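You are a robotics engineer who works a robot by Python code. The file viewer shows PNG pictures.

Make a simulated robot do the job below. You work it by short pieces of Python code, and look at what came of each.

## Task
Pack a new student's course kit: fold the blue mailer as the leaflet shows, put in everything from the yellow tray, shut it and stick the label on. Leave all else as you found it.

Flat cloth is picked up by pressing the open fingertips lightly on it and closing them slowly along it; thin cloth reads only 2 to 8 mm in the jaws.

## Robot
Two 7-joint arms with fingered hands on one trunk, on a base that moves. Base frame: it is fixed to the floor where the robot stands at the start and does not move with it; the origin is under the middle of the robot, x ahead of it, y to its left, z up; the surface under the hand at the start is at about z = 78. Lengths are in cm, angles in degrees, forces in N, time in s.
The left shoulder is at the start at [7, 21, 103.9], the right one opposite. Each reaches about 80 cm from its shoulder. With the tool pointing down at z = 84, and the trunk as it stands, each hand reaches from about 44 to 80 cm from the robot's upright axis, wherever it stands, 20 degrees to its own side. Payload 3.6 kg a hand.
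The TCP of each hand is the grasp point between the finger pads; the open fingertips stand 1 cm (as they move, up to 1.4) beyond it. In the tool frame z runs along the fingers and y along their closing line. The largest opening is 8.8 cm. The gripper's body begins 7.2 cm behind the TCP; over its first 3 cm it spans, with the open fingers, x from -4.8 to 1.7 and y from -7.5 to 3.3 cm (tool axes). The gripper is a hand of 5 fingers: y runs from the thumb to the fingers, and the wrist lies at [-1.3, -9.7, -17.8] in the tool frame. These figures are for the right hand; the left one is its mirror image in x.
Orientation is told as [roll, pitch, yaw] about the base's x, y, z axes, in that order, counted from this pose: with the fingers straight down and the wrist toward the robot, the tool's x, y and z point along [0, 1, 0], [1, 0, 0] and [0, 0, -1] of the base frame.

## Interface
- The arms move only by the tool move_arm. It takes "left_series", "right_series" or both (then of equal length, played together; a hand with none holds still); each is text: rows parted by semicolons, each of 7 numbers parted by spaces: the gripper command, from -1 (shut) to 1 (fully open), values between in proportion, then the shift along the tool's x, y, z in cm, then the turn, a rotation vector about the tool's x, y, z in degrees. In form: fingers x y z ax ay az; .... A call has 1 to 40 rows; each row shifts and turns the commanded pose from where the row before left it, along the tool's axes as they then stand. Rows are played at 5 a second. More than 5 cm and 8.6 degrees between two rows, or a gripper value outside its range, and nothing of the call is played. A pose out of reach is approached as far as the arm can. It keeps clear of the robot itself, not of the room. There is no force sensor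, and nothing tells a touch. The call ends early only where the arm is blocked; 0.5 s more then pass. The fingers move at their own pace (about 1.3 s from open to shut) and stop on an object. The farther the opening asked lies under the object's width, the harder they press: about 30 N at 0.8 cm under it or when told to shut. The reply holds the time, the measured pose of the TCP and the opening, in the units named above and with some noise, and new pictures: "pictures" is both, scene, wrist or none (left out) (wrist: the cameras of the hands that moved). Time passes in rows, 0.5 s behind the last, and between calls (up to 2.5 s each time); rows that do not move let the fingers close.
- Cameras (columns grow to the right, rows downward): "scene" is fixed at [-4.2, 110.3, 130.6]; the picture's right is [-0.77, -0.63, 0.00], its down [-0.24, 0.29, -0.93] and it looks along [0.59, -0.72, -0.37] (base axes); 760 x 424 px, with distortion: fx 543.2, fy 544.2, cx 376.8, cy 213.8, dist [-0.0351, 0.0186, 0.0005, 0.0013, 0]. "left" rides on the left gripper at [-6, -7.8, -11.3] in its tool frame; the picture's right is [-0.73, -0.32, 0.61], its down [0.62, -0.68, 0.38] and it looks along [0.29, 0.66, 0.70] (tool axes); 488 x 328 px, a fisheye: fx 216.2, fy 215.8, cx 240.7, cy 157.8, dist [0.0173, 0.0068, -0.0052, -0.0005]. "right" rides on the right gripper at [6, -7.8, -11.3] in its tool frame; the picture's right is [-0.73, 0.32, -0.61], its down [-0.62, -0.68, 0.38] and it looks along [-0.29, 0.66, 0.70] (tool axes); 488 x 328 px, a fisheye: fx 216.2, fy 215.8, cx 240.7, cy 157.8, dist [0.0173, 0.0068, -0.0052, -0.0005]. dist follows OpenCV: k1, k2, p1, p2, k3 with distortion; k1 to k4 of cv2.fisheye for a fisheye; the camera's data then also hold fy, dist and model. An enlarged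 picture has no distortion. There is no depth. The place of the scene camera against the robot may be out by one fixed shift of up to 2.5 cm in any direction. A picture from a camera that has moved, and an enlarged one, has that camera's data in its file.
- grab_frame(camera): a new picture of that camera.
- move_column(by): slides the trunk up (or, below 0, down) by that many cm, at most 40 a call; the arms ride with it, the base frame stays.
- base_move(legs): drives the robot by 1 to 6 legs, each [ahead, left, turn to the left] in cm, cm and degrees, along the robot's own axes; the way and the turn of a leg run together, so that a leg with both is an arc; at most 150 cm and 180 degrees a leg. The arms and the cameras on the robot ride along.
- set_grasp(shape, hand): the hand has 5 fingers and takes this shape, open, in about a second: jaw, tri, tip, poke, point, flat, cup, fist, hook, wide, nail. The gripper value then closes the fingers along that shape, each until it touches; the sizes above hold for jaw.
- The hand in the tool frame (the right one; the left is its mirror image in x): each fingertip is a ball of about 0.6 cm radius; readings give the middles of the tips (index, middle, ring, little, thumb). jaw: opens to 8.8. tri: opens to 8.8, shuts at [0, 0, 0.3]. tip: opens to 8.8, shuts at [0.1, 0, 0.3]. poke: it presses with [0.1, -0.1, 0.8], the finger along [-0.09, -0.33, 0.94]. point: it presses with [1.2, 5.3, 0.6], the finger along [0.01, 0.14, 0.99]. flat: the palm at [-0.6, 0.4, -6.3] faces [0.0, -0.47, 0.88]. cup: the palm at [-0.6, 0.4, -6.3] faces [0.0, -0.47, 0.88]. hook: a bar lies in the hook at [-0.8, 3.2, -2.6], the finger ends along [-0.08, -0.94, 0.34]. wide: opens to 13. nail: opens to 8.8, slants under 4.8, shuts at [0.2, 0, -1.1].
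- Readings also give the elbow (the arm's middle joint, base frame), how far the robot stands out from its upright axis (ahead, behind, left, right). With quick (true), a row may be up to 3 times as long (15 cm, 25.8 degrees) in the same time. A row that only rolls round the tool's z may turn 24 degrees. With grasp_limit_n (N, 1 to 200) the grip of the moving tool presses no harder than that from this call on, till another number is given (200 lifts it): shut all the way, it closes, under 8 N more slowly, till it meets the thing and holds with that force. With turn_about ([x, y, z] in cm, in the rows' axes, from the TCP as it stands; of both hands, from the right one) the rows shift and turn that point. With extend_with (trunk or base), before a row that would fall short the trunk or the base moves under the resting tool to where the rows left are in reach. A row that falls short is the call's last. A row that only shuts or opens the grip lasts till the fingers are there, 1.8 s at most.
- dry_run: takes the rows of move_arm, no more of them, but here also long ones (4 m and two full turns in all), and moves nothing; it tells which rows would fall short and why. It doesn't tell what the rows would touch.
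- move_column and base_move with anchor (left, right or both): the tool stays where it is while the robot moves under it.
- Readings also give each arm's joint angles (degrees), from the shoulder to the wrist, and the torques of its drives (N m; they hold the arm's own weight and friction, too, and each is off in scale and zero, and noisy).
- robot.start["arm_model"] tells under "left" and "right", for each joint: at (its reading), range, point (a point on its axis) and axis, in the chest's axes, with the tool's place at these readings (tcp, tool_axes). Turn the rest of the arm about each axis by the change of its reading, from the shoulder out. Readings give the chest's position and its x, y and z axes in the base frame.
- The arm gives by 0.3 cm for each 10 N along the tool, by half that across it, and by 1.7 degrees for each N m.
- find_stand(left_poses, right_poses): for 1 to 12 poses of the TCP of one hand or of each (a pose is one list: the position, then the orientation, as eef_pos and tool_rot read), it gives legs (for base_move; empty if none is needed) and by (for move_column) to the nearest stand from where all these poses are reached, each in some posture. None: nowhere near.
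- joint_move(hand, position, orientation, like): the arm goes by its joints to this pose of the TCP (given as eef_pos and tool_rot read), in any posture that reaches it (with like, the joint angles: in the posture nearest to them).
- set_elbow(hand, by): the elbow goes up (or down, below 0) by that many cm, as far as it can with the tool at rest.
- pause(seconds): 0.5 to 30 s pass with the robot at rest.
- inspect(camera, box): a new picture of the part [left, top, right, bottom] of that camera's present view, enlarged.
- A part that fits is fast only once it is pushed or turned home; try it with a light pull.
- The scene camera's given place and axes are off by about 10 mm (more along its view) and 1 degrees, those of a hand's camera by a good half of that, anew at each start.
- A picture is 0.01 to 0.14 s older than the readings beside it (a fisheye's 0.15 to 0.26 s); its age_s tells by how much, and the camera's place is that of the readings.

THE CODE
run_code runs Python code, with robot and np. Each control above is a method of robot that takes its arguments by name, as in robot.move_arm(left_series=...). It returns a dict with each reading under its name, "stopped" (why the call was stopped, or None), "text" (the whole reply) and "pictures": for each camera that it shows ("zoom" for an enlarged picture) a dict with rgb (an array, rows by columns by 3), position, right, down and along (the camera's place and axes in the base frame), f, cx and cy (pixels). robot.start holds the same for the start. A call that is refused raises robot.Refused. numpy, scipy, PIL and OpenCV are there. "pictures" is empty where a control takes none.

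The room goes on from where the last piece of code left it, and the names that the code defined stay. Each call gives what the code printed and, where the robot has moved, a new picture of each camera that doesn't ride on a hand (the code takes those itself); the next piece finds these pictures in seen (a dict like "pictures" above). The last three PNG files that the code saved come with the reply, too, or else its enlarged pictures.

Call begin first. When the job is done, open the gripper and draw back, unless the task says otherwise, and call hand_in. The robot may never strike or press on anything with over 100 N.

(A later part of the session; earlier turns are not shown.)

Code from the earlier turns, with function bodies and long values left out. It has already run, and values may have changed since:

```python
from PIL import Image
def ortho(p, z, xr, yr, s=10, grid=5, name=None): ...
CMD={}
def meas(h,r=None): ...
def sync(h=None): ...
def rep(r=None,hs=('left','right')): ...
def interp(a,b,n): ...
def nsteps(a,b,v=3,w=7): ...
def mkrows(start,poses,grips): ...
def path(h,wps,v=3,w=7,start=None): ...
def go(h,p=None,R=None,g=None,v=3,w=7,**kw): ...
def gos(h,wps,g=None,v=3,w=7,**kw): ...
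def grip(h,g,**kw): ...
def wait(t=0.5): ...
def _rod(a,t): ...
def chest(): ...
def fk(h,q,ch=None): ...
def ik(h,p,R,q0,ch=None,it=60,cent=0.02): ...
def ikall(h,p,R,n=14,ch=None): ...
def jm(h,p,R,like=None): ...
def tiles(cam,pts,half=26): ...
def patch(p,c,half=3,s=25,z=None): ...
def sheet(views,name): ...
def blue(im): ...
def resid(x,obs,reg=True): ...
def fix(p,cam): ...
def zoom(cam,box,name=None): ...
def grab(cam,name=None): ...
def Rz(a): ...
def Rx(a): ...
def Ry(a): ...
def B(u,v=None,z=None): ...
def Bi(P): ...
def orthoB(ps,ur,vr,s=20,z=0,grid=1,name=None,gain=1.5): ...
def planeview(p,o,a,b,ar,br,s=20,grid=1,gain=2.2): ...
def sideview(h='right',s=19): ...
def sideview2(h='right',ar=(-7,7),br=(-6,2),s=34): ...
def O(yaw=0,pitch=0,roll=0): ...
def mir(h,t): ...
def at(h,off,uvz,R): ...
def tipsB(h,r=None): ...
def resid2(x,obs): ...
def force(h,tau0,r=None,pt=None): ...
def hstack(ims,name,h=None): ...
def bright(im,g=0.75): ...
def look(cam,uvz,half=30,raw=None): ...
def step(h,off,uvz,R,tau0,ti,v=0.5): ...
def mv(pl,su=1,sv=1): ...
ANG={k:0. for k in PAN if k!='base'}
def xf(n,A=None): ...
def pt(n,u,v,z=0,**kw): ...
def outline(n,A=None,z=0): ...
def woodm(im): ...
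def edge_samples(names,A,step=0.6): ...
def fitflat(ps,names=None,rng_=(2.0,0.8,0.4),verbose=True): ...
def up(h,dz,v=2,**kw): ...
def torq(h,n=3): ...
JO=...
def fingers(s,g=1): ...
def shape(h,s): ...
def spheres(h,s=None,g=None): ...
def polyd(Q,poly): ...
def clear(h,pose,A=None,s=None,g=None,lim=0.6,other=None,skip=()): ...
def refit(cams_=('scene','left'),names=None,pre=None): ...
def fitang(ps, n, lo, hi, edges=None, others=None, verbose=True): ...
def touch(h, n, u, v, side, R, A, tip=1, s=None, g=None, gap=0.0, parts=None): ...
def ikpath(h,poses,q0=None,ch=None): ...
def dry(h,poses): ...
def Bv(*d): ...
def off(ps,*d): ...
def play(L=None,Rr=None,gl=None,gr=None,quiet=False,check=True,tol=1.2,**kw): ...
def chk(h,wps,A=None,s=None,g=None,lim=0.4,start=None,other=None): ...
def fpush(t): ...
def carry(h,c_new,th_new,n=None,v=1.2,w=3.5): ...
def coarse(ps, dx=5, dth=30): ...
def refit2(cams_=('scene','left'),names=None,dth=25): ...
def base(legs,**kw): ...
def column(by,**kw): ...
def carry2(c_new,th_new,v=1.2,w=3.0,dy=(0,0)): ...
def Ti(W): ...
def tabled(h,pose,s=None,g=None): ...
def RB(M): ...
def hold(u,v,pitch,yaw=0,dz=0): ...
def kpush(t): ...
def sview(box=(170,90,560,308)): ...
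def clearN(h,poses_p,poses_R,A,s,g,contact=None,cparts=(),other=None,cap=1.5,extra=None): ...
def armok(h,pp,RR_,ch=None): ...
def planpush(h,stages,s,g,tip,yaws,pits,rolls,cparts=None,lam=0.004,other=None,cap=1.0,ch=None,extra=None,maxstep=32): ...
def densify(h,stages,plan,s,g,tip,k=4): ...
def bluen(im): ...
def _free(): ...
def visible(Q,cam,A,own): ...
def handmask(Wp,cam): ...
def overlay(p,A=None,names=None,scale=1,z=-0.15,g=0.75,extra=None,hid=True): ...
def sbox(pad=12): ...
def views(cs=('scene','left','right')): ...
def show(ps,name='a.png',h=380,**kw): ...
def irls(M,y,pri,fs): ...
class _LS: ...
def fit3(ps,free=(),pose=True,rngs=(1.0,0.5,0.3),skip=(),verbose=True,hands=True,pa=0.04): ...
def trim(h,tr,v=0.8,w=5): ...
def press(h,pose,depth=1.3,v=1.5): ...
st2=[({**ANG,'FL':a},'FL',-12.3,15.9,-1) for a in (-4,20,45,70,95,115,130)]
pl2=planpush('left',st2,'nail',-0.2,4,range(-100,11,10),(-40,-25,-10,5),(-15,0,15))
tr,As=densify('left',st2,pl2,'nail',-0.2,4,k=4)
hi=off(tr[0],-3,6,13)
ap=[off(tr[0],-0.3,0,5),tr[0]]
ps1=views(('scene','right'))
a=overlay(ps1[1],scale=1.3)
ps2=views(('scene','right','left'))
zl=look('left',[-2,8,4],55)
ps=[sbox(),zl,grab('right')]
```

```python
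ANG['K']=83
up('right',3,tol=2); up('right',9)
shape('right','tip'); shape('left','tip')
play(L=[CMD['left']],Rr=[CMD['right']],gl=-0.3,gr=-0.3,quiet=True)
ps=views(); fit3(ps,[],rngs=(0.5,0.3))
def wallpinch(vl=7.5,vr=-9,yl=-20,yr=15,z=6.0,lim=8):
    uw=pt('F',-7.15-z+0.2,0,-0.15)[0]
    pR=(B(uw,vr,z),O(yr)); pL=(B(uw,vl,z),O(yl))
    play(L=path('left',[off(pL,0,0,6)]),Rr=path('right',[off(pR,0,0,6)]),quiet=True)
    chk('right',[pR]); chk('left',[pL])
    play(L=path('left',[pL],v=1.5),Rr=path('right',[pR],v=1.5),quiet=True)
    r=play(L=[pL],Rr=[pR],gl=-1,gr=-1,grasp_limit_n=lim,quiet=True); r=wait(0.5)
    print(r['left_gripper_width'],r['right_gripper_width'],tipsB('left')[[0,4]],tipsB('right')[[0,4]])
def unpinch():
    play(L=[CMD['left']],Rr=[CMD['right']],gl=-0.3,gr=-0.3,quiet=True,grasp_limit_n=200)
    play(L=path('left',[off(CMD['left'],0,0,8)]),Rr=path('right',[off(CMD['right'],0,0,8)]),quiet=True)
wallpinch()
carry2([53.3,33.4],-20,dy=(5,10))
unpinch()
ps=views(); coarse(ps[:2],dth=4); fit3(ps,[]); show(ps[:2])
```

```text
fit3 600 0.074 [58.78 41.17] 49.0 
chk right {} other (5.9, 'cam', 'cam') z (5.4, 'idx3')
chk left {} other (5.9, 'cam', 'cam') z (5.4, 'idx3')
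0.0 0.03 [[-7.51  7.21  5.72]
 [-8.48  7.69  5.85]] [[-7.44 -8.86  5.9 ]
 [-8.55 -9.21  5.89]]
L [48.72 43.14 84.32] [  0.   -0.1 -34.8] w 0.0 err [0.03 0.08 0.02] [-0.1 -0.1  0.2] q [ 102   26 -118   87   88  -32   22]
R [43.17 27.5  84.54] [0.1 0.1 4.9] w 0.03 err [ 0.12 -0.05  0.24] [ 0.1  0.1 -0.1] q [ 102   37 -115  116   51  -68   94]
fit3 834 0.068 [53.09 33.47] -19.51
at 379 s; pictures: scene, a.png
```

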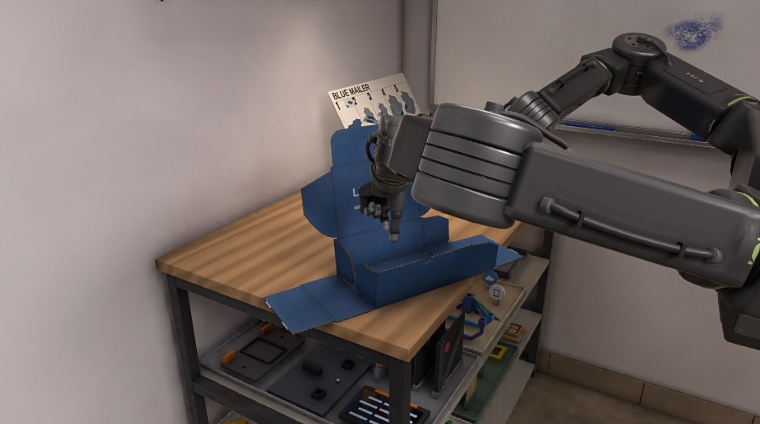

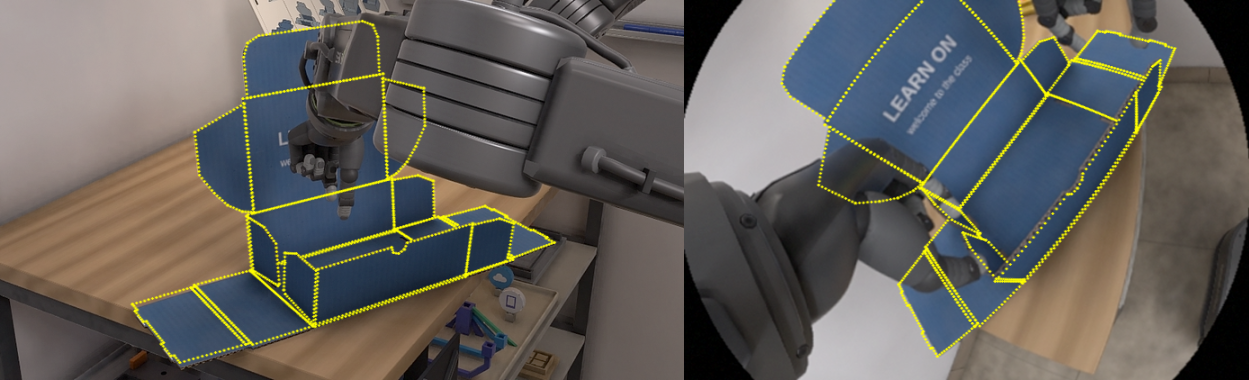

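```python
def boxd(T,lo,hi):
    d=np.maximum(np.array(lo)-T,T-np.array(hi)); return np.linalg.norm(np.maximum(d,0),axis=1)+np.minimum(d.max(1),0)
def room(W):
    T=Ti(W); return np.minimum(np.minimum(boxd(T,[4,-88,0],[31,-55.5,3.2]),boxd(T,[38,-100,0],[65,-53,32])),boxd(T,[8,-100,0],[32,-86,9]))
def holdp(h,u,v,pitch=0,yaw=0): return at(h,JO[1][2],[u,v,0.6],O(yaw,pitch))
shape('left','jaw')
hl=holdp('left',-2,1.5); ap=[off(hl,0,0,9),off(hl,0,0,1.2)]; chk('left',ap)
gos('right',[off(CMD['right'],-2,-14,2)],quiet=True)
gos('left',ap,v=2,quiet=True); tauL0=press('left',hl)
shape('right','point')
ps=views(); fitang(ps,'F',75,100,others=['FL','FR']); fit3(ps,['F','K','KL','FL'],rngs=(0.4,0.25))
st=[({**ANG,'KR':a},'KR',11.0,-15.9,-1) for a in (-8,20,45,70,95,115,132)]
pl_=planpush('right',st,'point',1,0,range(20,121,10),(-55,-40,-25,-10),(-30,-15,0,15,30),extra=room)
tr,As=densify('right',st,pl_,'point',1,0,k=4)
ap=[off(tr[0],0,-10,10),off(tr[0],1.5,-4,1),tr[0]]; chk('right',ap)
print(dry('right',ap+pl_[1:]))
for m,q,el in ikall('right',*ap[0],n=6)[:3]: print('   ',round(m),q.round(),el.round(),[(round(float(e),1),round(m_)) for e,m_,_ in ikpath('right',ap+pl_[1:],q)])
Image.new('RGB',(8,8)).save('a.png')
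```

```text
chk left {} other (-0.2, 'cam', 'cam') z (1.5, 'mid3')
press left [ 0.74 -0.14 18.79]
F 83.5 score 1.27
fit3 570 0.08 [52.94 33.72] -18.88 F=86.0(49) K=83.4(3) KL=90.1(43) FL=86.7(17)
[ 60 -10  30]c0.1a10 [ 60 -10  30]c0.4a18 [ 60 -25  30]c0.6a23 [ 50 -40  30]c0.7a27 [ 40 -40  30]c0.8a26 [ 40 -40  30]c0.8a25 [ 40 -40  30]c0.7a25
chk right {} other (15.7, 'thb2', 'cam') z (3.0, 'ring2')
every row is in reach
right fingertips at the last pose, as now bent (base frame): [[53.7, 25.7, 82.9], [49.1, 19.8, 81.0], [49.5, 18.4, 80.8], [50.1, 17.6, 80.5], [50.8, 23.7, 82.8]]
    16 [ 86.  66. -92.  64. -35.  65. 137.] [ 18. -14. 106.] [(0.0, 16), (0.0, 23), (0.0, 30), (0.0, 35), (0.0, 43), (0.0, 57), (0.0, 47), (0.0, 49), (0.0, 51)]
    10 [ 68.  64. -63.  64. 130. -71. -36.] [ 18. -13. 103.] [(0.0, 10), (0.0, 15), (0.0, 20), (0.0, 23), (0.0, 30), (0.0, 44), (0.0, 47), (0.0, 49), (0.0, 51)]
    9 [ 65.  63. -58.  64. 127. -72. -35.] [ 18. -13. 102.] [(0.0, 9), (0.0, 15), (0.0, 19), (0.0, 23), (0.0, 30), (0.0, 44), (0.0, 47), (0.0, 49), (0.0, 51)]
at 388 s; pictures: scene, a.png
```

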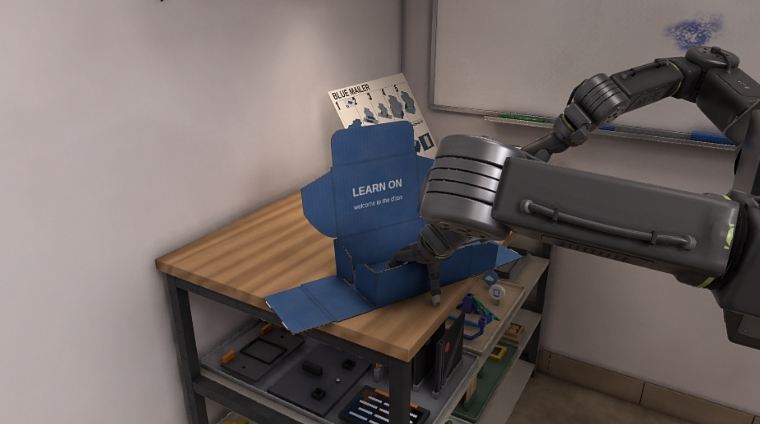

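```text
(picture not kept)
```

```python
def pathclear(h,tr,As,contact,cparts):
    return [round(float(clearN(h,p[None],R[None],A,None,None,[contact],cparts,None,1.5,room)[0]),1) for (p,R),A in zip(tr,As)]
print(pathclear('right',tr,As,'KR',['idx3']))
gos('right',ap[:1],v=3,quiet=True); gos('right',ap[1:],v=1.5,quiet=True)
trim('right',tr[:9]); ANG['KR']=As[8]['KR']; p1=grab('right'); fitang([p1],'KR',20,60); a=overlay(p1,scale=1.3)
trim('right',tr[9:]); ANG['KR']=128; p2=grab('left'); b=overlay(p2,scale=1.3); print(tipsB('right')[0])
trim('right',tr[::-1][1:14]); gos('right',[off(CMD['right'],0,-4,2),off(CMD['right'],-3,-8,7)],quiet=True); wait(1)
ANG['KR']=88; zr=look('right',[3,-8,4],55); ps=[sbox(),zr,grab('left')]; fit3(ps,[],rngs=(0.5,0.3)); fitang(ps,'K',75,95,others=['lid','T','WL','WR']); fitang(ps,'KR',65,110)
hstack([a,b,overlay(zr)],'a.png',380)
```

```text
[0.1, 0.2, 0.2, 0.3, 0.4, 0.4, 0.5, 0.5, 0.6, 0.6, 0.6, 0.7, 0.7, 0.8, 0.8, 0.8, 0.8, 0.8, 0.8, 0.8, 0.8, 0.8, 0.7, 0.7, 0.7]
KR 45.0 score 1.32
[ 3.21 -7.26  4.33]
fit3 450 0.072 [53.06 33.62] -19.57 
K 82.0 score 1.55
KR 90.0 score 1.59
at 406 s; pictures: scene, a.png
```

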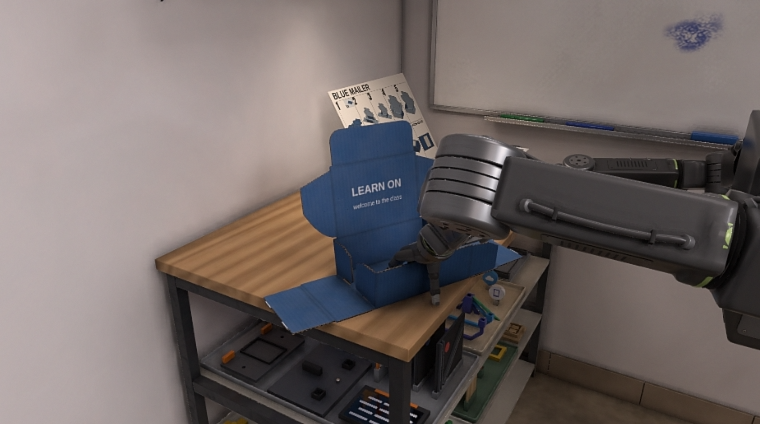

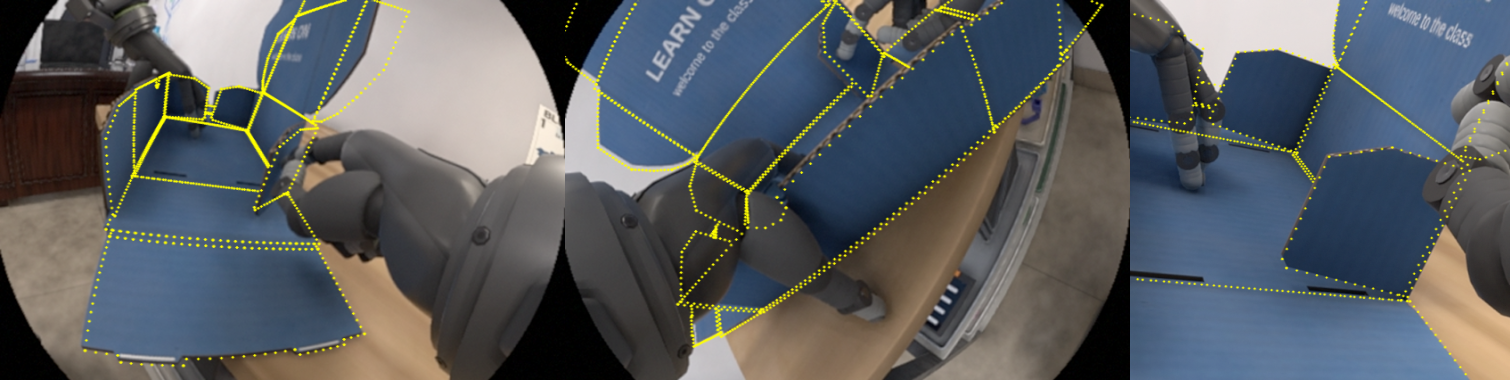

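```python
gos('right',[off(CMD['right'],-3,-3,3)],quiet=True)
shape('right','nail'); grip('right',-0.2,quiet=True)
st2=[({**ANG,'FR':a},'FR',-12.3,-15.9,-1) for a in (-4,20,45,70,95,115,128)]
pl2=planpush('right',st2,'nail',-0.2,4,range(-10,101,10),(-40,-25,-10,5),(-15,0,15),extra=room)
tr,As=densify('right',st2,pl2,'nail',-0.2,4,k=4)
print(pathclear('right',tr,As,'FR',['thb3']))
ap=[off(tr[0],-0.3,-3,8),off(tr[0],-0.3,0,5),tr[0]]; chk('right',ap); rep()
print(dry('right',ap+pl2[1:]))
Image.new('RGB',(8,8)).save('a.png')
```

```text
[ 40 -10  15]c1.0a16 [ 40 -10  15]c1.0a22 [ 50 -25  15]c1.0a27 [ 70 -25   0]c1.0a26 [ 80 -25   0]c1.0a23 [ 80 -25   0]c1.0a24 [ 80 -25   0]c1.0a25
[1.0, 1.2, 1.2, 1.2, 1.3, 1.2, 1.1, 1.1, 1.0, 1.0, 1.0, 1.0, 1.0, 1.0, 1.0, 1.0, 1.0, 1.0, 1.0, 1.0, 1.0, 1.0, 1.0, 1.0, 1.1]
chk right {'FR': (0.4, 'thb3', 1.0)} other (9.3, 'cam', 'cam') z (4.5, 'thb2')
L [46.92 36.36 78.98] [  0.4  -2.5 -19.6] w 8.72 err [ 0.22 -0.02  1.08] [-0.5 -2.5 -0.1] q [ 100   14 -124   90   55  -38   75]
R [39.7   8.6  89.02] [ 29.7 -36.5  33.8] w 3.44 err [0.1  0.2  0.15] [ 0.1 -0.2  0. ] q [-17  69  10 110 139 -36 -51]
every row is in reach
right fingertips at the last pose, as now bent (base frame): [[50.0, 31.1, 85.7], [49.0, 27.5, 87.3], [49.9, 26.3, 87.8], [50.6, 25.6, 88.2], [47.9, 27.4, 83.9]]
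at 410 s; pictures: scene, a.png
```

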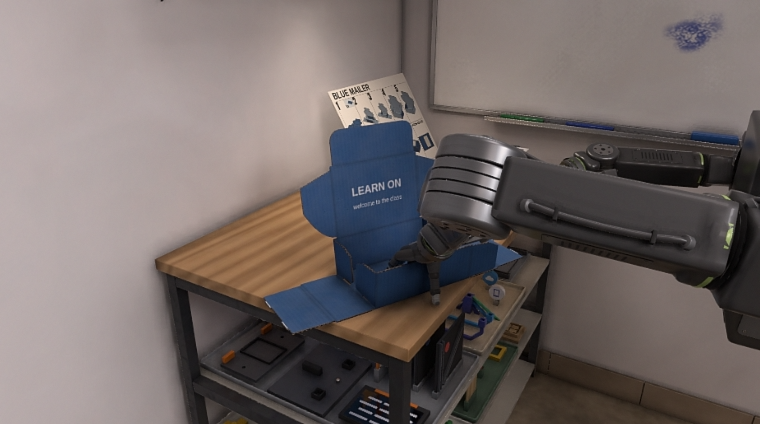

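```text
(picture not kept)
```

```python
gos('right',ap[:1],v=3,quiet=True); gos('right',ap[1:],v=1.5,quiet=True)
trim('right',tr); print(tipsB('right')[4])
trim('right',tr[::-1][1:14]); gos('right',[off(CMD['right'],0,-2,2),off(CMD['right'],2,-8,8)]); wait(1)
ANG['FR']=88; zr=look('right',[-1,-8,4],60); ps=[sbox(),zr,grab('left')]; fit3(ps,[],rngs=(0.5,0.3)); fitang(ps,'F',75,95,others=['FL','FR']); fitang(ps,'FR',65,110); fitang(ps,'KR',65,110)
hstack([overlay(zr),bright(zr['rgb']),overlay(ps[2],scale=1.3)],'a.png',400)
```

```text
[-2.7  -7.83  5.51]
R [46.85 15.53 91.95] [  3.6 -25.5  45.2] w 3.44 err [0.07 0.04 0.41] [-0.  -0.1 -0.3] q [ 46  70 -44 112  87 -36  -6]
fit3 474 0.084 [52.95 33.67] -18.93 
F 84.5 score 1.27
FR 88.0 score 1.54
KR 91.5 score 1.55
at 424 s; pictures: scene, a.png
```

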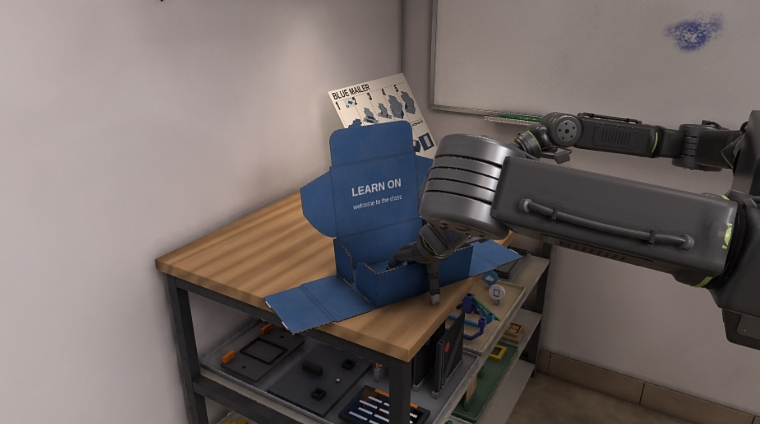

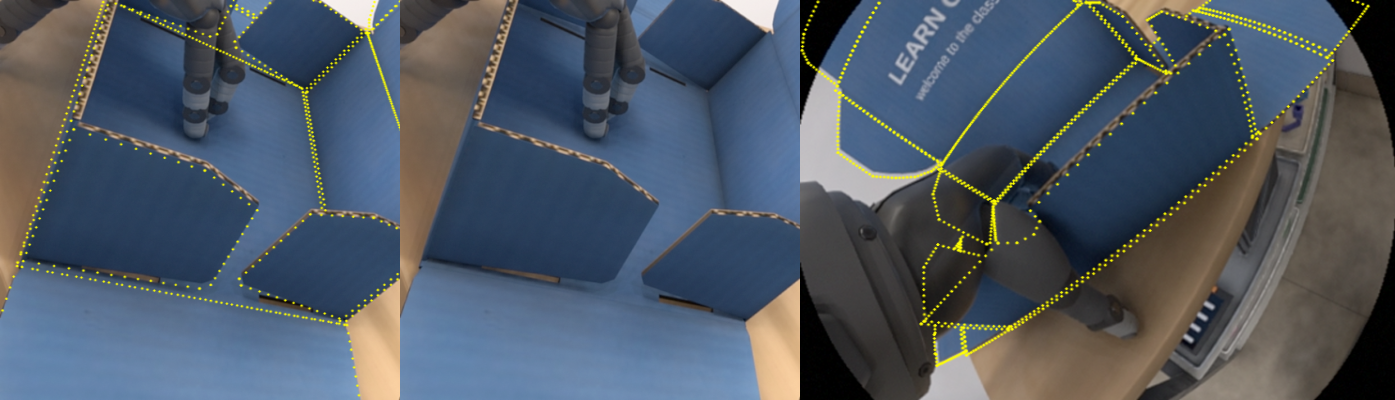

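```python
ANG['F']=85.5
for n,uu,vv in (('SR',-6.2,-17.3),('IR',-5.7,-20)):
    st=[({**ANG,'SR':a},n,uu,vv,-1) for a in (-5,10,25,45,60,75,90)]
    pl_=planpush('right',st,'nail',-0.2,4,range(-20,101,10),(-70,-55,-40,-25,-10),(-45,-30,-15,0,15,30,45),extra=room,cparts=['thb3'])
tr,As=densify('right',st,pl_,'nail',-0.2,4,k=3)
print(pathclear('right',tr,As,'IR',['thb3']))
ap=[off(tr[0],-4,-2,8),off(tr[0],-3,-1.5,0),tr[0]]; chk('right',ap); print([tabled('right',p) for p in ap])
print(dry('right',ap+pl_[1:]))
Image.new('RGB',(8,8)).save('a.png')
```

```text
[ 60 -40 -45]c0.3a21 [ 60 -40 -45]c0.3a17 [ 60 -40 -45]c0.3a14 [ 60 -40 -45]c0.3a12 [ 50 -25 -30]c-0.2a3 [ 70 -10 -45]c0.1a10 [100 -10 -45]c-0.5a15
[ 60 -55 -45]c0.8a26 [ 70 -55 -45]c0.8a21 [ 80 -40 -45]c0.7a12 [ 90 -25 -45]c0.7a8 [100 -10 -45]c0.7a10 [100 -10 -30]c0.5a20 [100 -10   0]c-0.3a28
[0.8, 0.8, 0.8, 0.8, 0.8, 0.8, 0.7, 0.7, 0.7, 0.7, 0.7, 0.7, 0.7, 0.7, 0.6, 0.5, 0.1, -0.1, -0.3]
chk right {} other (11.5, 'idx1', 'cam') z (-6.6, 'cam')
[(8.8, 'thb3'), (3.5, 'idx3'), (1.7, 'thb3')]
every row is in reach
right fingertips at the last pose, as now bent (base frame): [[44.7, 29.2, 88.2], [45.0, 26.1, 90.7], [46.3, 25.5, 91.4], [47.3, 25.1, 91.8], [43.9, 24.6, 87.6]]
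at 424 s; pictures: scene, a.png
```

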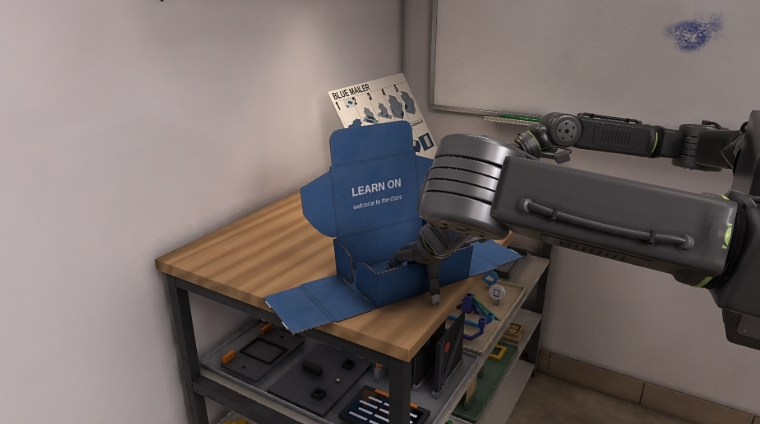

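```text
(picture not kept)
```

```python
def sideA(sd,S_,phi): return {**ANG,'S'+sd:S_,'P'+sd:phi/2,'I'+sd:phi/2}
st=[(sideA('R',a,f),'IR',-4.6,-24.9,-1) for a,f in ((-4,0),(10,9),(25,18),(45,27),(60,33),(75,39),(90,46))]
pl_=planpush('right',st,'nail',-0.2,4,range(40,101,10),(-55,-40,-25,-10),(-15,0,15),extra=room,cparts=['thb3'])
tr,As=densify('right',st,pl_,'nail',-0.2,4,k=3)
print(pathclear('right',tr,As,'IR',['thb3']))
ap=[off(tr[0],-1.5,-3,8),off(tr[0],-1.2,-2.5,0),tr[0]]; chk('right',ap); print([tabled('right',p) for p in ap])
print(dry('right',ap+pl_[1:]))
Image.new('RGB',(8,8)).save('a.png')
```

```text
[100 -55 -15]c0.6a20 [100 -55 -15]c1.0a24 [100 -40 -15]c1.0a29 [100 -25 -15]c1.0a28 [100 -10 -15]c0.9a30 [100 -10 -15]c0.7a29 [100 -10 -15]c1.0a28
[0.6, 0.8, 1.0, 1.2, 1.3, 1.2, 1.2, 1.1, 1.0, 1.0, 1.0, 0.9, 0.9, 0.8, 0.7, 0.7, 0.7, 0.8, 0.9]
chk right {'IR': (0.4, 'mid2', 1.0)} other (16.9, 'idx2', 'cam') z (-3.6, 'thb2')
[(7.7, 'thb2'), (3.5, 'lit2'), (1.8, 'lit2')]
every row is in reach
right fingertips at the last pose, as now bent (base frame): [[47.3, 33.5, 91.7], [46.9, 30.5, 94.4], [47.9, 29.8, 95.3], [48.7, 29.5, 96.0], [46.6, 28.9, 91.1]]
at 424 s; pictures: scene, a.png
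```

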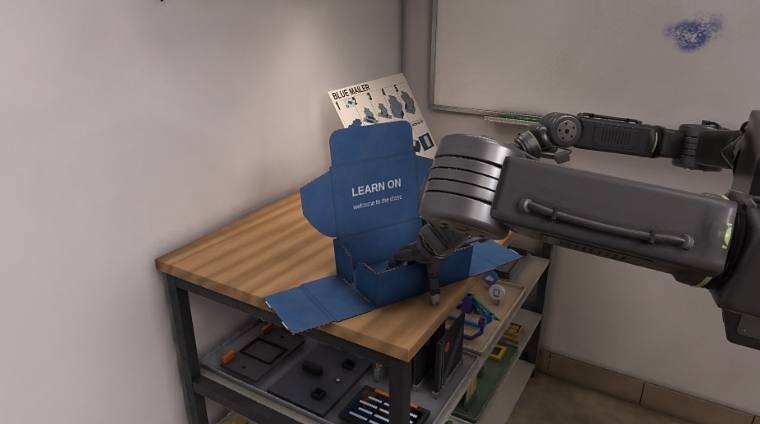

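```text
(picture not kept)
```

```python
st=[(sideA('R',a,f),'IR',-4.6,-24.9,-1) for a,f in ((-2,0),(10,9),(25,18),(45,27),(60,33),(75,39),(90,46))]
pl_=planpush('right',st,'nail',-0.2,4,range(40,91,10),(-55,-40,-25,-10),(-15,0,15),extra=room,cparts=['thb3'])
tr,As=densify('right',st,pl_,'nail',-0.2,4,k=4)
ap=[off(tr[0],-1.5,-3,8),off(tr[0],-1.2,-2.5,0),tr[0]]; chk('right',ap)
gos('right',ap[:1],quiet=True); gos('right',ap[1:],v=1.5); 
trim('right',tr[:13]); ANG.update(As[12]); p1=grab('right'); fit3([p1,grab('left')],['SR','PR','IR'],pose=False); a=overlay(p1,scale=1.3)
hstack([a,overlay(grab('left'),scale=1.3)],'a.png',380)
```

```text
[ 90 -55 -15]c0.6a32 [ 90 -55 -15]c1.0a28 [ 90 -55 -15]c0.9a28 [ 90 -55 -15]c0.7a22 [ 90 -55 -15]c0.9a25 [ 90 -40 -15]c1.0a22 [ 90 -25 -15]c0.8a23
chk right {} other (17.2, 'idx2', 'cam') z (-3.1, 'thb2')
R [41.72 13.89 78.54] [-15.3 -55.   71.2] w 3.44 err [0.04 0.25 0.33] [-0.1 -0.2 -0.1] q [  -5   40   -2   96  136  -46 -104]
fit3 237 0.06 [52.95 33.67] -18.93 SR=56.2(37) PR=5.4(0) IR=4.2(30)
at 434 s; pictures: scene, a.png
```

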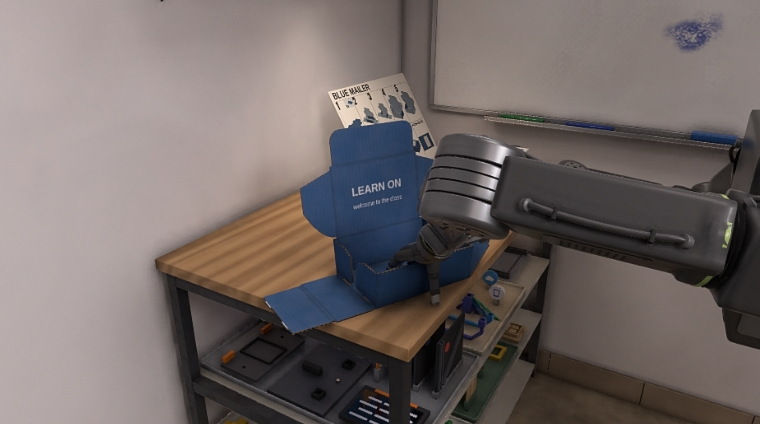

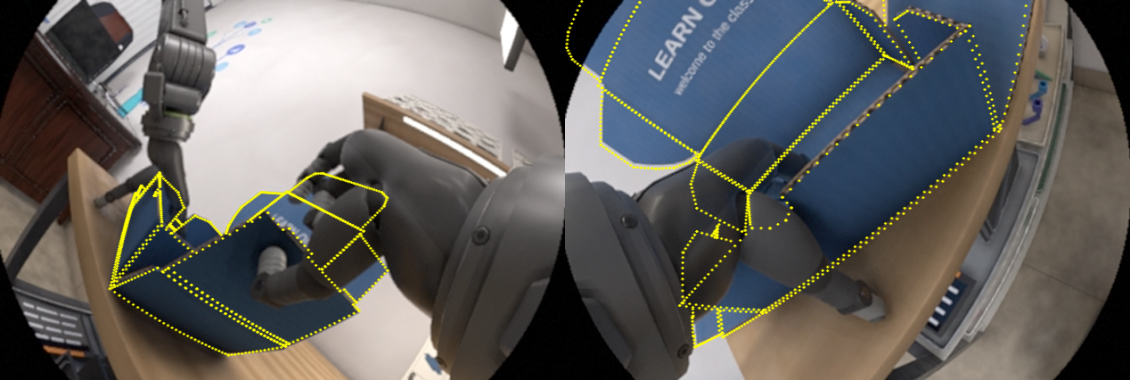

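```python
def flatof(n,P): R,t=xf(n); return (np.array(P)-t)@R
print(flatof('IR',tipsB('right')[4]))
st=[(sideA('R',a,f),'IR',-4.6,-24.8,-1) for a,f in ((58,11),(70,15),(80,20),(90,26),(90,45),(90,60))]
pl_=planpush('right',st,'nail',-0.2,4,range(80,101,10),(-55,-40,-25,-10),(-15,0,15),extra=room,cparts=['thb3'])
tr2,As2=densify('right',st,pl_,'nail',-0.2,4,k=4)
print(pathclear('right',tr2,As2,'IR',['thb3']), Bi(tr2[0][0])-Bi(CMD['right'][0]))
trim('right',tr2[:17]); ANG.update(As2[16]); 
zr=look('right',[-5,-10,7],75); zs=sbox(); fit3([zr,grab('left'),zs],['SR','PR','IR','K'],pose=False); print(flatof('IR',tipsB('right')[4]))
hstack([overlay(zr),overlay(grab('left'),scale=1.3)],'a.png',420)
```

```text
[ -4.57 -24.69  -1.42]
[100 -10 -15]c1.0a29 [100 -10 -15]c0.9a30 [100 -10 -15]c0.8a30 [100 -10 -15]c0.6a29 [100 -10 -15]c0.8a28 [100 -10 -15]c0.9a27
[1.2, 1.2, 1.1, 1.0, 0.9, 0.9, 0.9, 0.8, 0.8, 0.7, 0.7, 0.6, 0.6, 0.6, 0.7, 0.7, 0.8, 0.9, 0.9, 1.0, 0.9] [-0.44  1.37 -1.17]
fit3 335 0.08 [52.95 33.67] -18.93 SR=94.0(24) PR=21.3(0) IR=20.2(13) K=82.1(2)
[ -4.48 -24.61  -1.59]
at 441 s; pictures: scene, a.png
```

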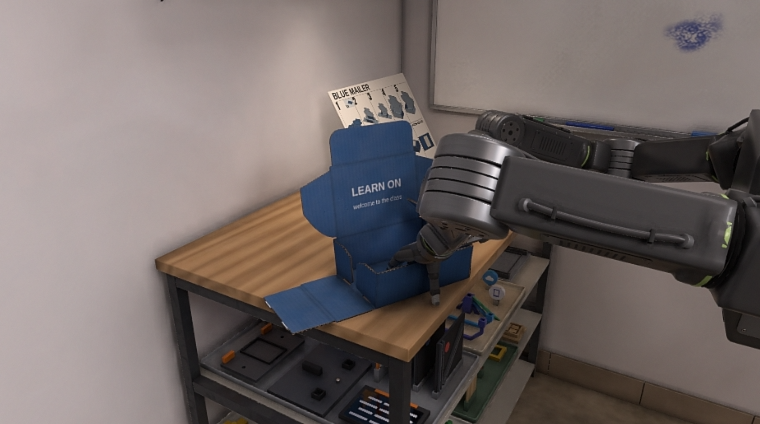

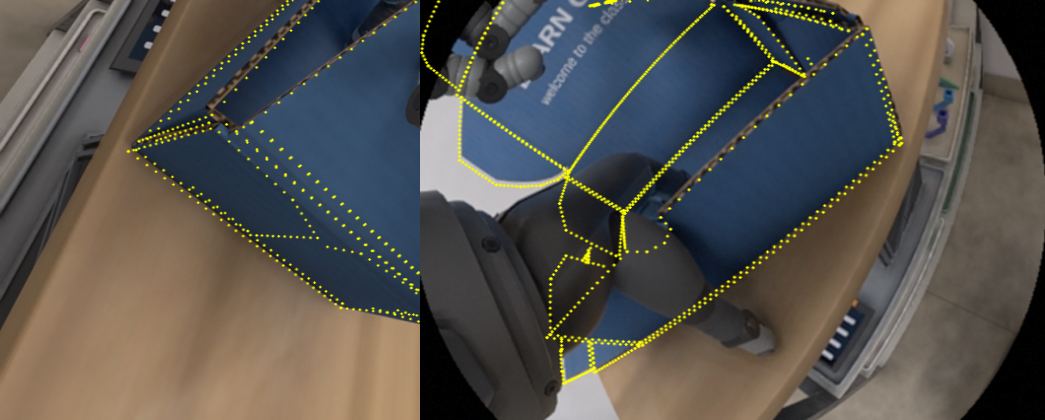

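```python
R_=CMD['right'][1]
back=[touch('right','IR',-4.6,-24.9,-1,R_,sideA('R',a,f),4) for a,f in ((90,30),(80,22),(70,18),(58,14),(48,10))]
trim('right',back,v=1.2); gos('right',[off(CMD['right'],0,-3,1),off(CMD['right'],-3,-5,9)],quiet=True); wait(1)
ANG.update(SR=60,PR=8,IR=8)
ps=views(); fitang(ps,'SR',40,85); fitang(ps,'IR',-10,40); fit3(ps,['SR','PR','IR','F','K'],rngs=(0.5,0.3)); rep()
show([ps[0],ps[2]])
```

```text
SR 53.5 score 1.17
IR -2.5 score 1.24
fit3 409 0.09 [53.   33.56] -19.04 SR=54.6(27) PR=7.5(0) IR=-2.7(9) F=84.5(30) K=81.8(2)
L [46.99 36.19 78.97] [  0.2  -2.4 -19.6] w 8.7 err [ 0.29 -0.19  1.07] [-0.6 -2.3 -0.1] q [ 100   14 -124   90   55  -37   75]
R [38.71 15.   97.44] [-15.3 -10.   81.1] w 3.41 err [0.23 0.06 0.21] [-0.  -0.3 -0. ] q [ 56  74 -41 121 103 -61 -35]
at 446 s; pictures: scene, a.png
```

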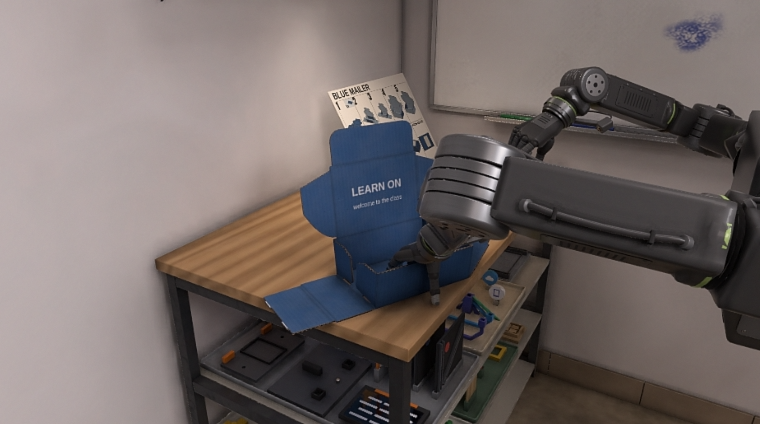

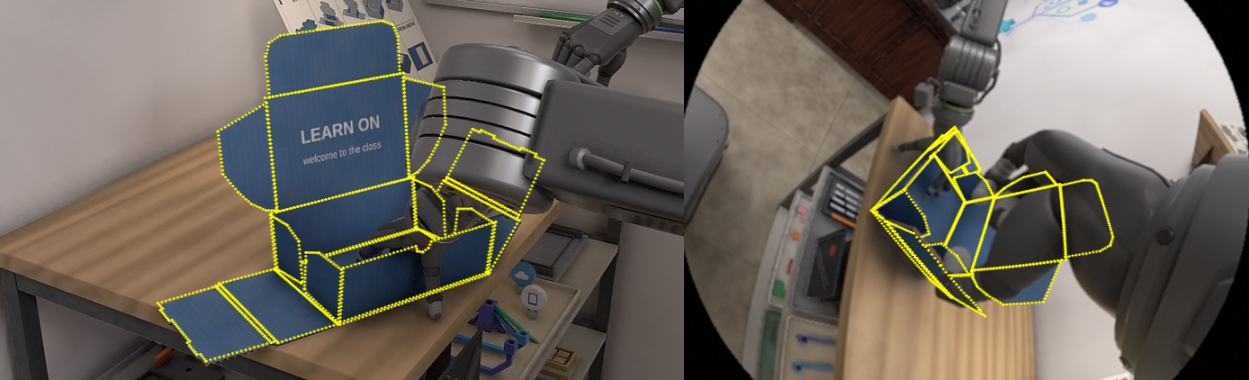

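```python
ANG.update(PR=3,IR=2)
up('left',3,tol=2); up('left',9); gos('left',[(B(-6,20,14),O(-30))],quiet=True)
shape('right','jaw'); hr=holdp('right',-2,-1.5)
hi=off(hr,-2,-4,19)
q,e,m,pts=ik('right',hi[0],hi[1],[108,31,-118,100,60,-55,80]); print(q.round(),e,m)
jm('right',hi[0],hi[1],q)
ap=[off(hr,0,0,9),off(hr,0,0,1.2)]; chk('right',ap)
gos('right',ap,v=2,quiet=True); tauR0=press('right',hr)
shape('left','nail'); grip('left',-0.2,quiet=True)
ps=views(); fit3(ps,['SL','SR'],rngs=(0.5,0.3))
st=[(sideA('L',a,f),'IL',-3.5,24.9,-1) for a,f in ((-3,0),(12,4),(30,7),(50,10),(65,14),(80,20),(90,27))]
pl_=planpush('left',st,'nail',-0.2,4,range(-100,-19,10),(-55,-40,-25,-10),(-30,-15,0,15,30),extra=room,cparts=['thb3'],maxstep=22)
tr,As=densify('left',st,pl_,'nail',-0.2,4,k=4)
print(pathclear('left',tr,As,'IL',['thb3']))
ap=[off(tr[0],-1.5,3,8),off(tr[0],-1.2,2.5,0),tr[0]]; chk('left',ap); print([tabled('left',p) for p in ap])
print(dry('left',ap+pl_[1:]))
Image.new('RGB',(8,8)).save('a.png')
```

```text
[ 133.   14. -126.  104.   90.  -71.  109.] 1.7861363661628442e-14 9.619405186076321
R [42.89 32.25 98.12] [  0.3  -0.1 -19.3] w 8.23 err [-0.1   0.1  -0.08] [ 0.3 -0.2 -0.3] q [ 134   15 -126  105   91  -71  109]
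chk right {} other (9.7, 'cam', 'cam') z (1.5, 'mid3')
press right [-2.59 -0.97 25.48]
fit3 441 0.077 [53.01 33.55] -18.95 SL=0.7(73) SR=51.3(9)
[-20 -25  15]c-0.5a7 [-20 -40   0]c-0.5a3 [-30 -55   0]c0.4a-0 [-40 -55  15]c0.6a12 [-40 -55  15]c0.9a19 [-50 -40  15]c0.9a19 [-50 -25  15]c0.9a22
[-0.5, -0.6, -0.8, -0.7, -0.5, -0.4, -0.2, 0.1, 0.4, 0.4, 0.5, 0.6, 0.6, 0.7, 0.7, 0.8, 0.9, 0.9, 0.8, 0.8, 0.9, 0.9, 0.9, 0.9, 0.9]
chk left {'IL': (-0.6, 'thb1', 1.0)} other (12.3, 'cam', 'cam') z (-2.5, 'thb2')
[(8.9, 'idx3'), (2.2, 'idx2'), (0.3, 'idx3')]
every row is in reach
left fingertips at the last pose, as now bent (base frame): [[54.1, 38.7, 93.9], [52.8, 42.2, 95.4], [53.6, 43.2, 96.2], [54.3, 43.9, 96.9], [52.5, 42.9, 91.9]]
at 465 s; pictures: scene, a.png
```

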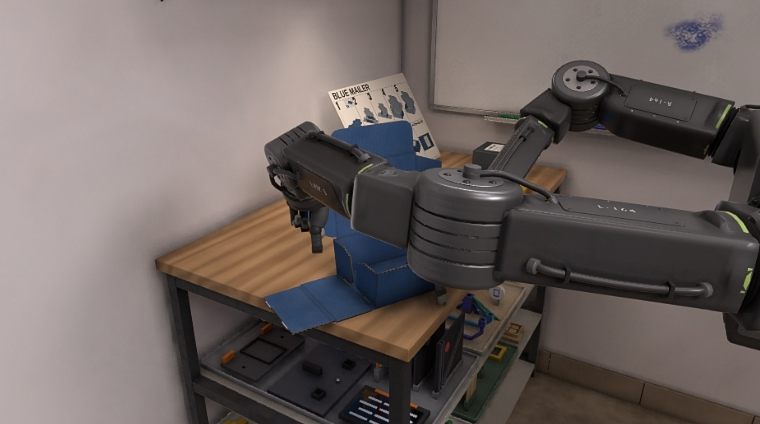

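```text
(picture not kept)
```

```python
ANG['SR']=54; ANG['SL']=0
st=[(sideA('L',a,f),'IL',-5.6,24.7,-1) for a,f in ((-3,0),(12,4),(30,7),(50,10),(65,14),(80,20),(90,27))]
pl_=planpush('left',st,'nail',-0.2,4,range(-70,11,10),(-55,-40,-25,-10),(-30,-15,0,15,30),extra=room,cparts=['thb3'],maxstep=22)
tr,As=densify('left',st,pl_,'nail',-0.2,4,k=4)
print(pathclear('left',tr,As,'IL',['thb3']))
ap=[off(tr[0],-2.5,1.5,8),off(tr[0],-2.3,1.2,0),tr[0]]; chk('left',ap); print([tabled('left',p) for p in ap])
print(dry('left',ap+pl_[1:]))
Image.new('RGB',(8,8)).save('a.png')
```

```text
[-20 -55  30]c0.9a14 [-30 -55  30]c1.0a16 [-40 -55  30]c0.9a18 [-50 -55  30]c0.5a20 [-60 -55  30]c0.6a19 [-70 -55  30]c0.9a17 [-70 -40  30]c0.8a24
[0.9, 0.9, 0.9, 0.9, 1.0, 1.0, 1.0, 1.0, 0.9, 0.7, 0.6, 0.6, 0.5, 0.5, 0.5, 0.6, 0.6, 0.7, 0.8, 0.9, 0.9, 0.8, 0.8, 0.8, 0.8]
chk left {} other (10.4, 'cam', 'cam') z (-4.7, 'cam')
[(6.4, 'cam'), (4.1, 'cam'), (2.0, 'cam')]
every row is in reach
left fingertips at the last pose, as now bent (base frame): [[50.7, 39.8, 94.7], [49.9, 43.7, 95.2], [50.7, 44.8, 96.0], [51.3, 45.4, 96.8], [50.5, 43.6, 91.7]]
at 467 s; pictures: scene, a.png
```

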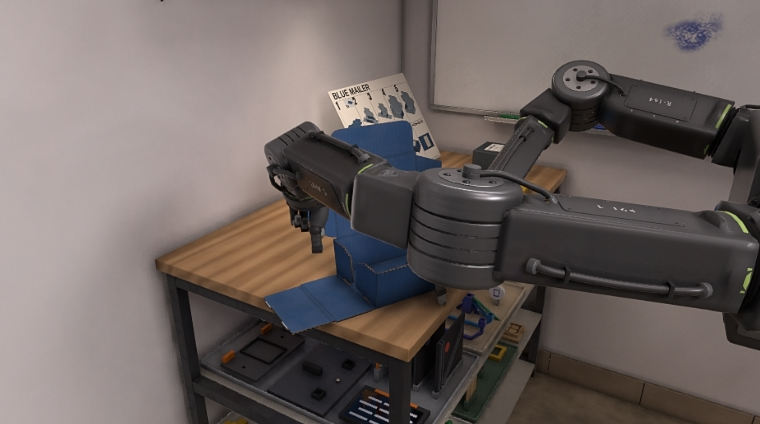

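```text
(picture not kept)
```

```python
gos('left',ap[:1],quiet=True); gos('left',ap[1:],v=1.5)
trim('left',tr[:13]); ANG.update(As[12]); z1=sbox(); fit3([z1,grab('left')],['SL','PL','IL'],pose=False); print(flatof('IL',tipsB('left')[4])); a=overlay(grab('left'),scale=1.3)
trim('left',tr[13:]); ANG.update(As[-1]); pr=grab('right'); fit3([sbox(),grab('left'),pr],['SL','PL','IL'],pose=False); print(flatof('IL',tipsB('left')[4]))
b=overlay(pr,scale=1.3)
trim('left',tr[::-1][1:14],v=1.2); gos('left',[off(CMD['left'],-1,3,0),off(CMD['left'],-4,6,9)],quiet=True); wait(1)
ANG.update(SL=54,PL=3,IL=2); ps=views(); fitang(ps,'SL',40,75,others=['IL']); fit3(ps,['SL','IL'],rngs=(0.5,0.3))
hstack([a,b,overlay(ps[0])],'a.png',340)
```

```text
L [57.89 57.9  78.09] [ 29.9 -54.8 -38.9] w 3.62 err [0.07 0.02 0.03] [ 0.1  0.2 -0. ] q [ 33  25 -36  65  13  13   9]
fit3 399 0.059 [53.01 33.55] -18.95 SL=50.0(0) PL=5.0(0) IL=5.0(0)
[-5.48 24.7  -1.07]
fit3 345 0.075 [53.01 33.55] -18.95 SL=90.4(6) PL=13.1(0) IL=13.5(18)
[-5.45 24.66 -1.19]
SL 63.0 score 1.64
fit3 446 0.062 [53.04 33.46] -18.81 SL=61.7(15) IL=3.9(28)
at 495 s; pictures: scene, a.png
```

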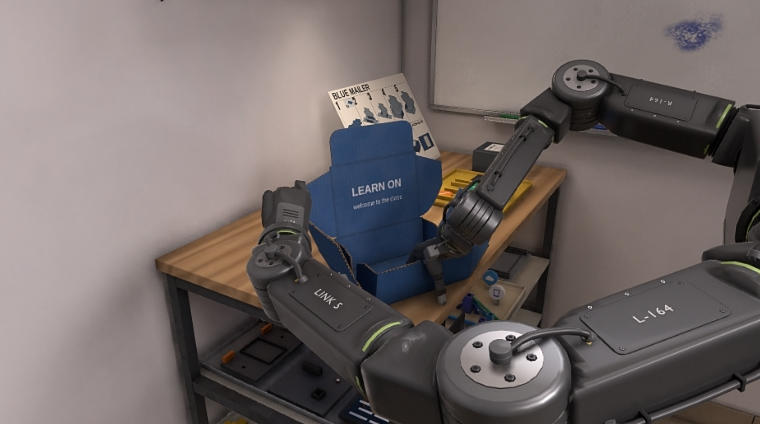

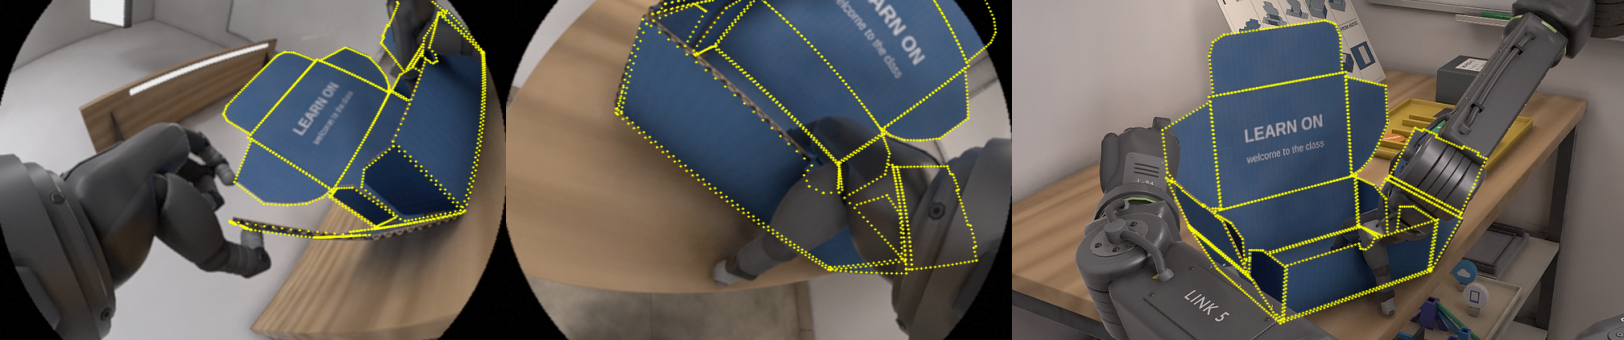

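```python
up('right',3,tol=2); up('right',10); gos('right',[(B(-7,-14,22),O(30))],quiet=True)
shape('left','jaw'); hl=holdp('left',-2,3)
gos('left',[off(CMD['left'],-4,0,5)],quiet=True)
hi=off(hl,-5,4,20)
q,e,m,pts=ik('left',hi[0],hi[1],[110,30,-110,95,75,-55,60]); print(q.round(),e,m)
jm('left',hi[0],hi[1],q)
ap=[off(hl,0,0,9),off(hl,0,0,1.2)]; chk('left',ap)
gos('left',ap,v=2,quiet=True); tauL0=press('left',hl)
ps=views(); fit3(ps,['SR','F','K'],rngs=(0.5,0.3))
def rollpose(h,S_,phi,d,pitch,u0=-1.2,gap=0.0):
    sd='R' if h=='right' else 'L'; sg=-1 if h=='right' else 1; A=sideA(sd,S_,phi); R=O(-90*sg,pitch)
    Rs,ts=xf('S'+sd,A); best=None
    for g in np.arange(1,-1.001,-0.01):
        ps_=touch(h,'I'+sd,u0+0.9,sg*(18.7+d),-1,R,A,1,'jaw',g)
        th_=Bi(ps_[0]+R@mir(h,fingers('jaw',g)[4,2])); L=(th_-ts)@Rs
        if -L[2]-0.9<gap: break
    return ps_,g,A,L
RS=[(50,4,5.9,-55),(62,9,5.9,-52),(75,16,5.9,-50),(90,30,5.9,-45),(90,60,5.9,-37),(90,90,5.9,-28),(90,105,5.8,-23),(90,120,5.6,-18),(90,135,5.3,-13),(90,150,5.0,-8),(90,165,4.7,-4),(90,180,4.5,0)]
for s_ in RS:
    ps_,g,A,L=rollpose('right',*s_); print(s_,round(g,2),L[1:],clear('right',ps_,A,'jaw',g,lim=0.4))
Image.new('RGB',(8,8)).save('a.png')
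```

```text
[ 113.   34. -102.  103.   82.  -60.   47.] 1.7217365958829692e-14 20.989226402334268
L [43.61 43.14 99.19] [ -0.1   0.  -18.8] w 8.31 err [-0.04  0.04 -0.01] [-0.1  0.   0. ] q [109  34 -97 103  80 -63  47]
chk left {} other (8.3, 'cam', 'cam') z (1.5, 'mid3')
press left [ 1.64 -0.2  18.52]
fit3 508 0.083 [53.16 33.39] -19.29 SR=51.6(39) F=82.8(29) K=81.9(3)
(50, 4, 5.9, -55) -1.0 [-24.3   -1.72] IR/idx2:-0.5 IR/idx3:-0.5 IR/lit2:0.3 IR/lit3:0.2 IR/mid2:-0.8 IR/mid3:-0.7 IR/ring2:-0.7 IR/ring3:-0.6 | other 18.5 idx3-cam | zmin 7.9 wrist
(62, 9, 5.9, -52) -1.0 [-24.11  -1.11] IR/idx2:-0.1 IR/idx3:-0.1 IR/mid2:-0.6 IR/mid3:-0.6 IR/ring2:-0.3 IR/ring3:-0.3 | other 16.4 idx3-cam | zmin 10.9 thb3
(75, 16, 5.9, -50) -0.82 [-23.39  -0.88] IR/idx2:0.3 IR/idx3:0.0 IR/mid2:-0.2 IR/mid3:-0.1 IR/ring2:0.2 IR/ring3:0.2 | other 14.2 idx3-cam | zmin 11.5 thb3
(90, 30, 5.9, -45) -0.28 [-21.08  -0.88] IR/idx3:0.0 IR/mid3:-0.0 IR/ring3:0.3 | other 10.7 idx3-palm | zmin 9.8 thb3
(90, 60, 5.9, -37) 0.34 [-18.04  -0.89] IR/idx3:0.1 IR/mid3:-0.0 IR/ring3:0.3 PR/thb3:-0.0 SR/thb3:-0.0 | other 7.8 idx3-palm | zmin 6.8 thb3
(90, 90, 5.9, -28) 0.52 [-15.69  -0.88] FR/thb3:0.1 IR/idx3:0.0 IR/mid3:-0.0 IR/ring3:0.3 SR/thb3:-0.0 | other 5.7 idx3-idx1 | zmin 4.4 thb3
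(90, 105, 5.8, -23) 0.44 [-14.87  -0.9 ] FR/thb3:0.1 IR/idx3:-0.0 IR/mid3:-0.0 IR/ring3:0.2 SR/thb2:0.3 SR/thb3:-0.0 | other 5.4 idx3-idx1 | zmin 3.6 thb3
(90, 120, 5.6, -18) 0.26 [-14.27  -0.89] FR/thb3:0.1 IR/idx3:-0.0 IR/mid3:0.0 IR/ring3:0.2 SR/thb2:0.3 SR/thb3:-0.0 | other 5.7 idx3-idx1 | zmin 3.0 thb3
(90, 135, 5.3, -13) 0.01 [-13.93  -0.89] FR/thb3:0.1 IR/idx3:-0.0 IR/mid3:0.0 IR/ring3:0.2 SR/thb2:0.4 SR/thb3:-0.0 | other 6.4 mid2-idx1 | zmin 2.7 thb3
(90, 150, 5.0, -8) -0.27 [-13.75  -0.86] FR/thb3:0.0 IR/idx3:-0.0 IR/mid3:-0.0 IR/ring3:0.1 SR/thb3:-0.0 | other 7.1 mid1-idx1 | zmin 2.5 thb3
(90, 165, 4.7, -4) -0.55 [-13.65  -0.87] FR/thb3:0.0 IR/idx3:-0.0 IR/lit3:0.4 IR/mid3:-0.0 IR/ring3:0.1 SR/thb3:-0.0 | other 7.6 mid1-idx1 | zmin 2.4 thb3
(90, 180, 4.5, 0) -0.82 [-13.62  -0.88] FR/thb3:0.1 IR/idx3:-0.0 IR/lit3:0.2 IR/mid3:-0.0 IR/ring3:0.0 KR/lit3:0.3 KR/ring3:0.1 SR/thb3:-0.0 | other 8.2 mid1-idx1 | zmin 2.3 mid3
at 513 s; pictures: scene, a.png
```

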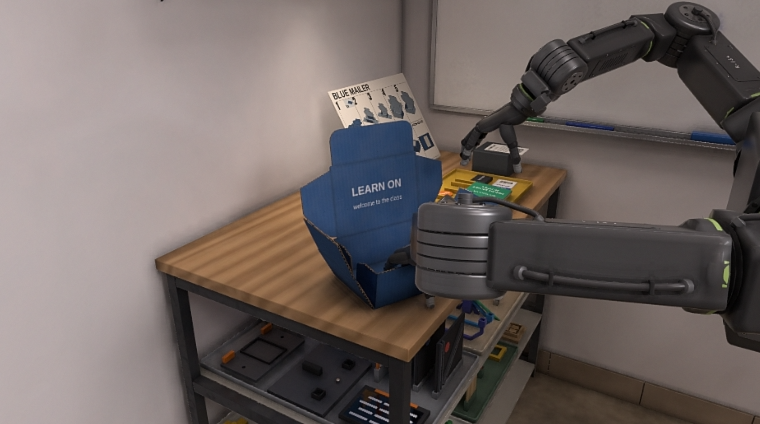

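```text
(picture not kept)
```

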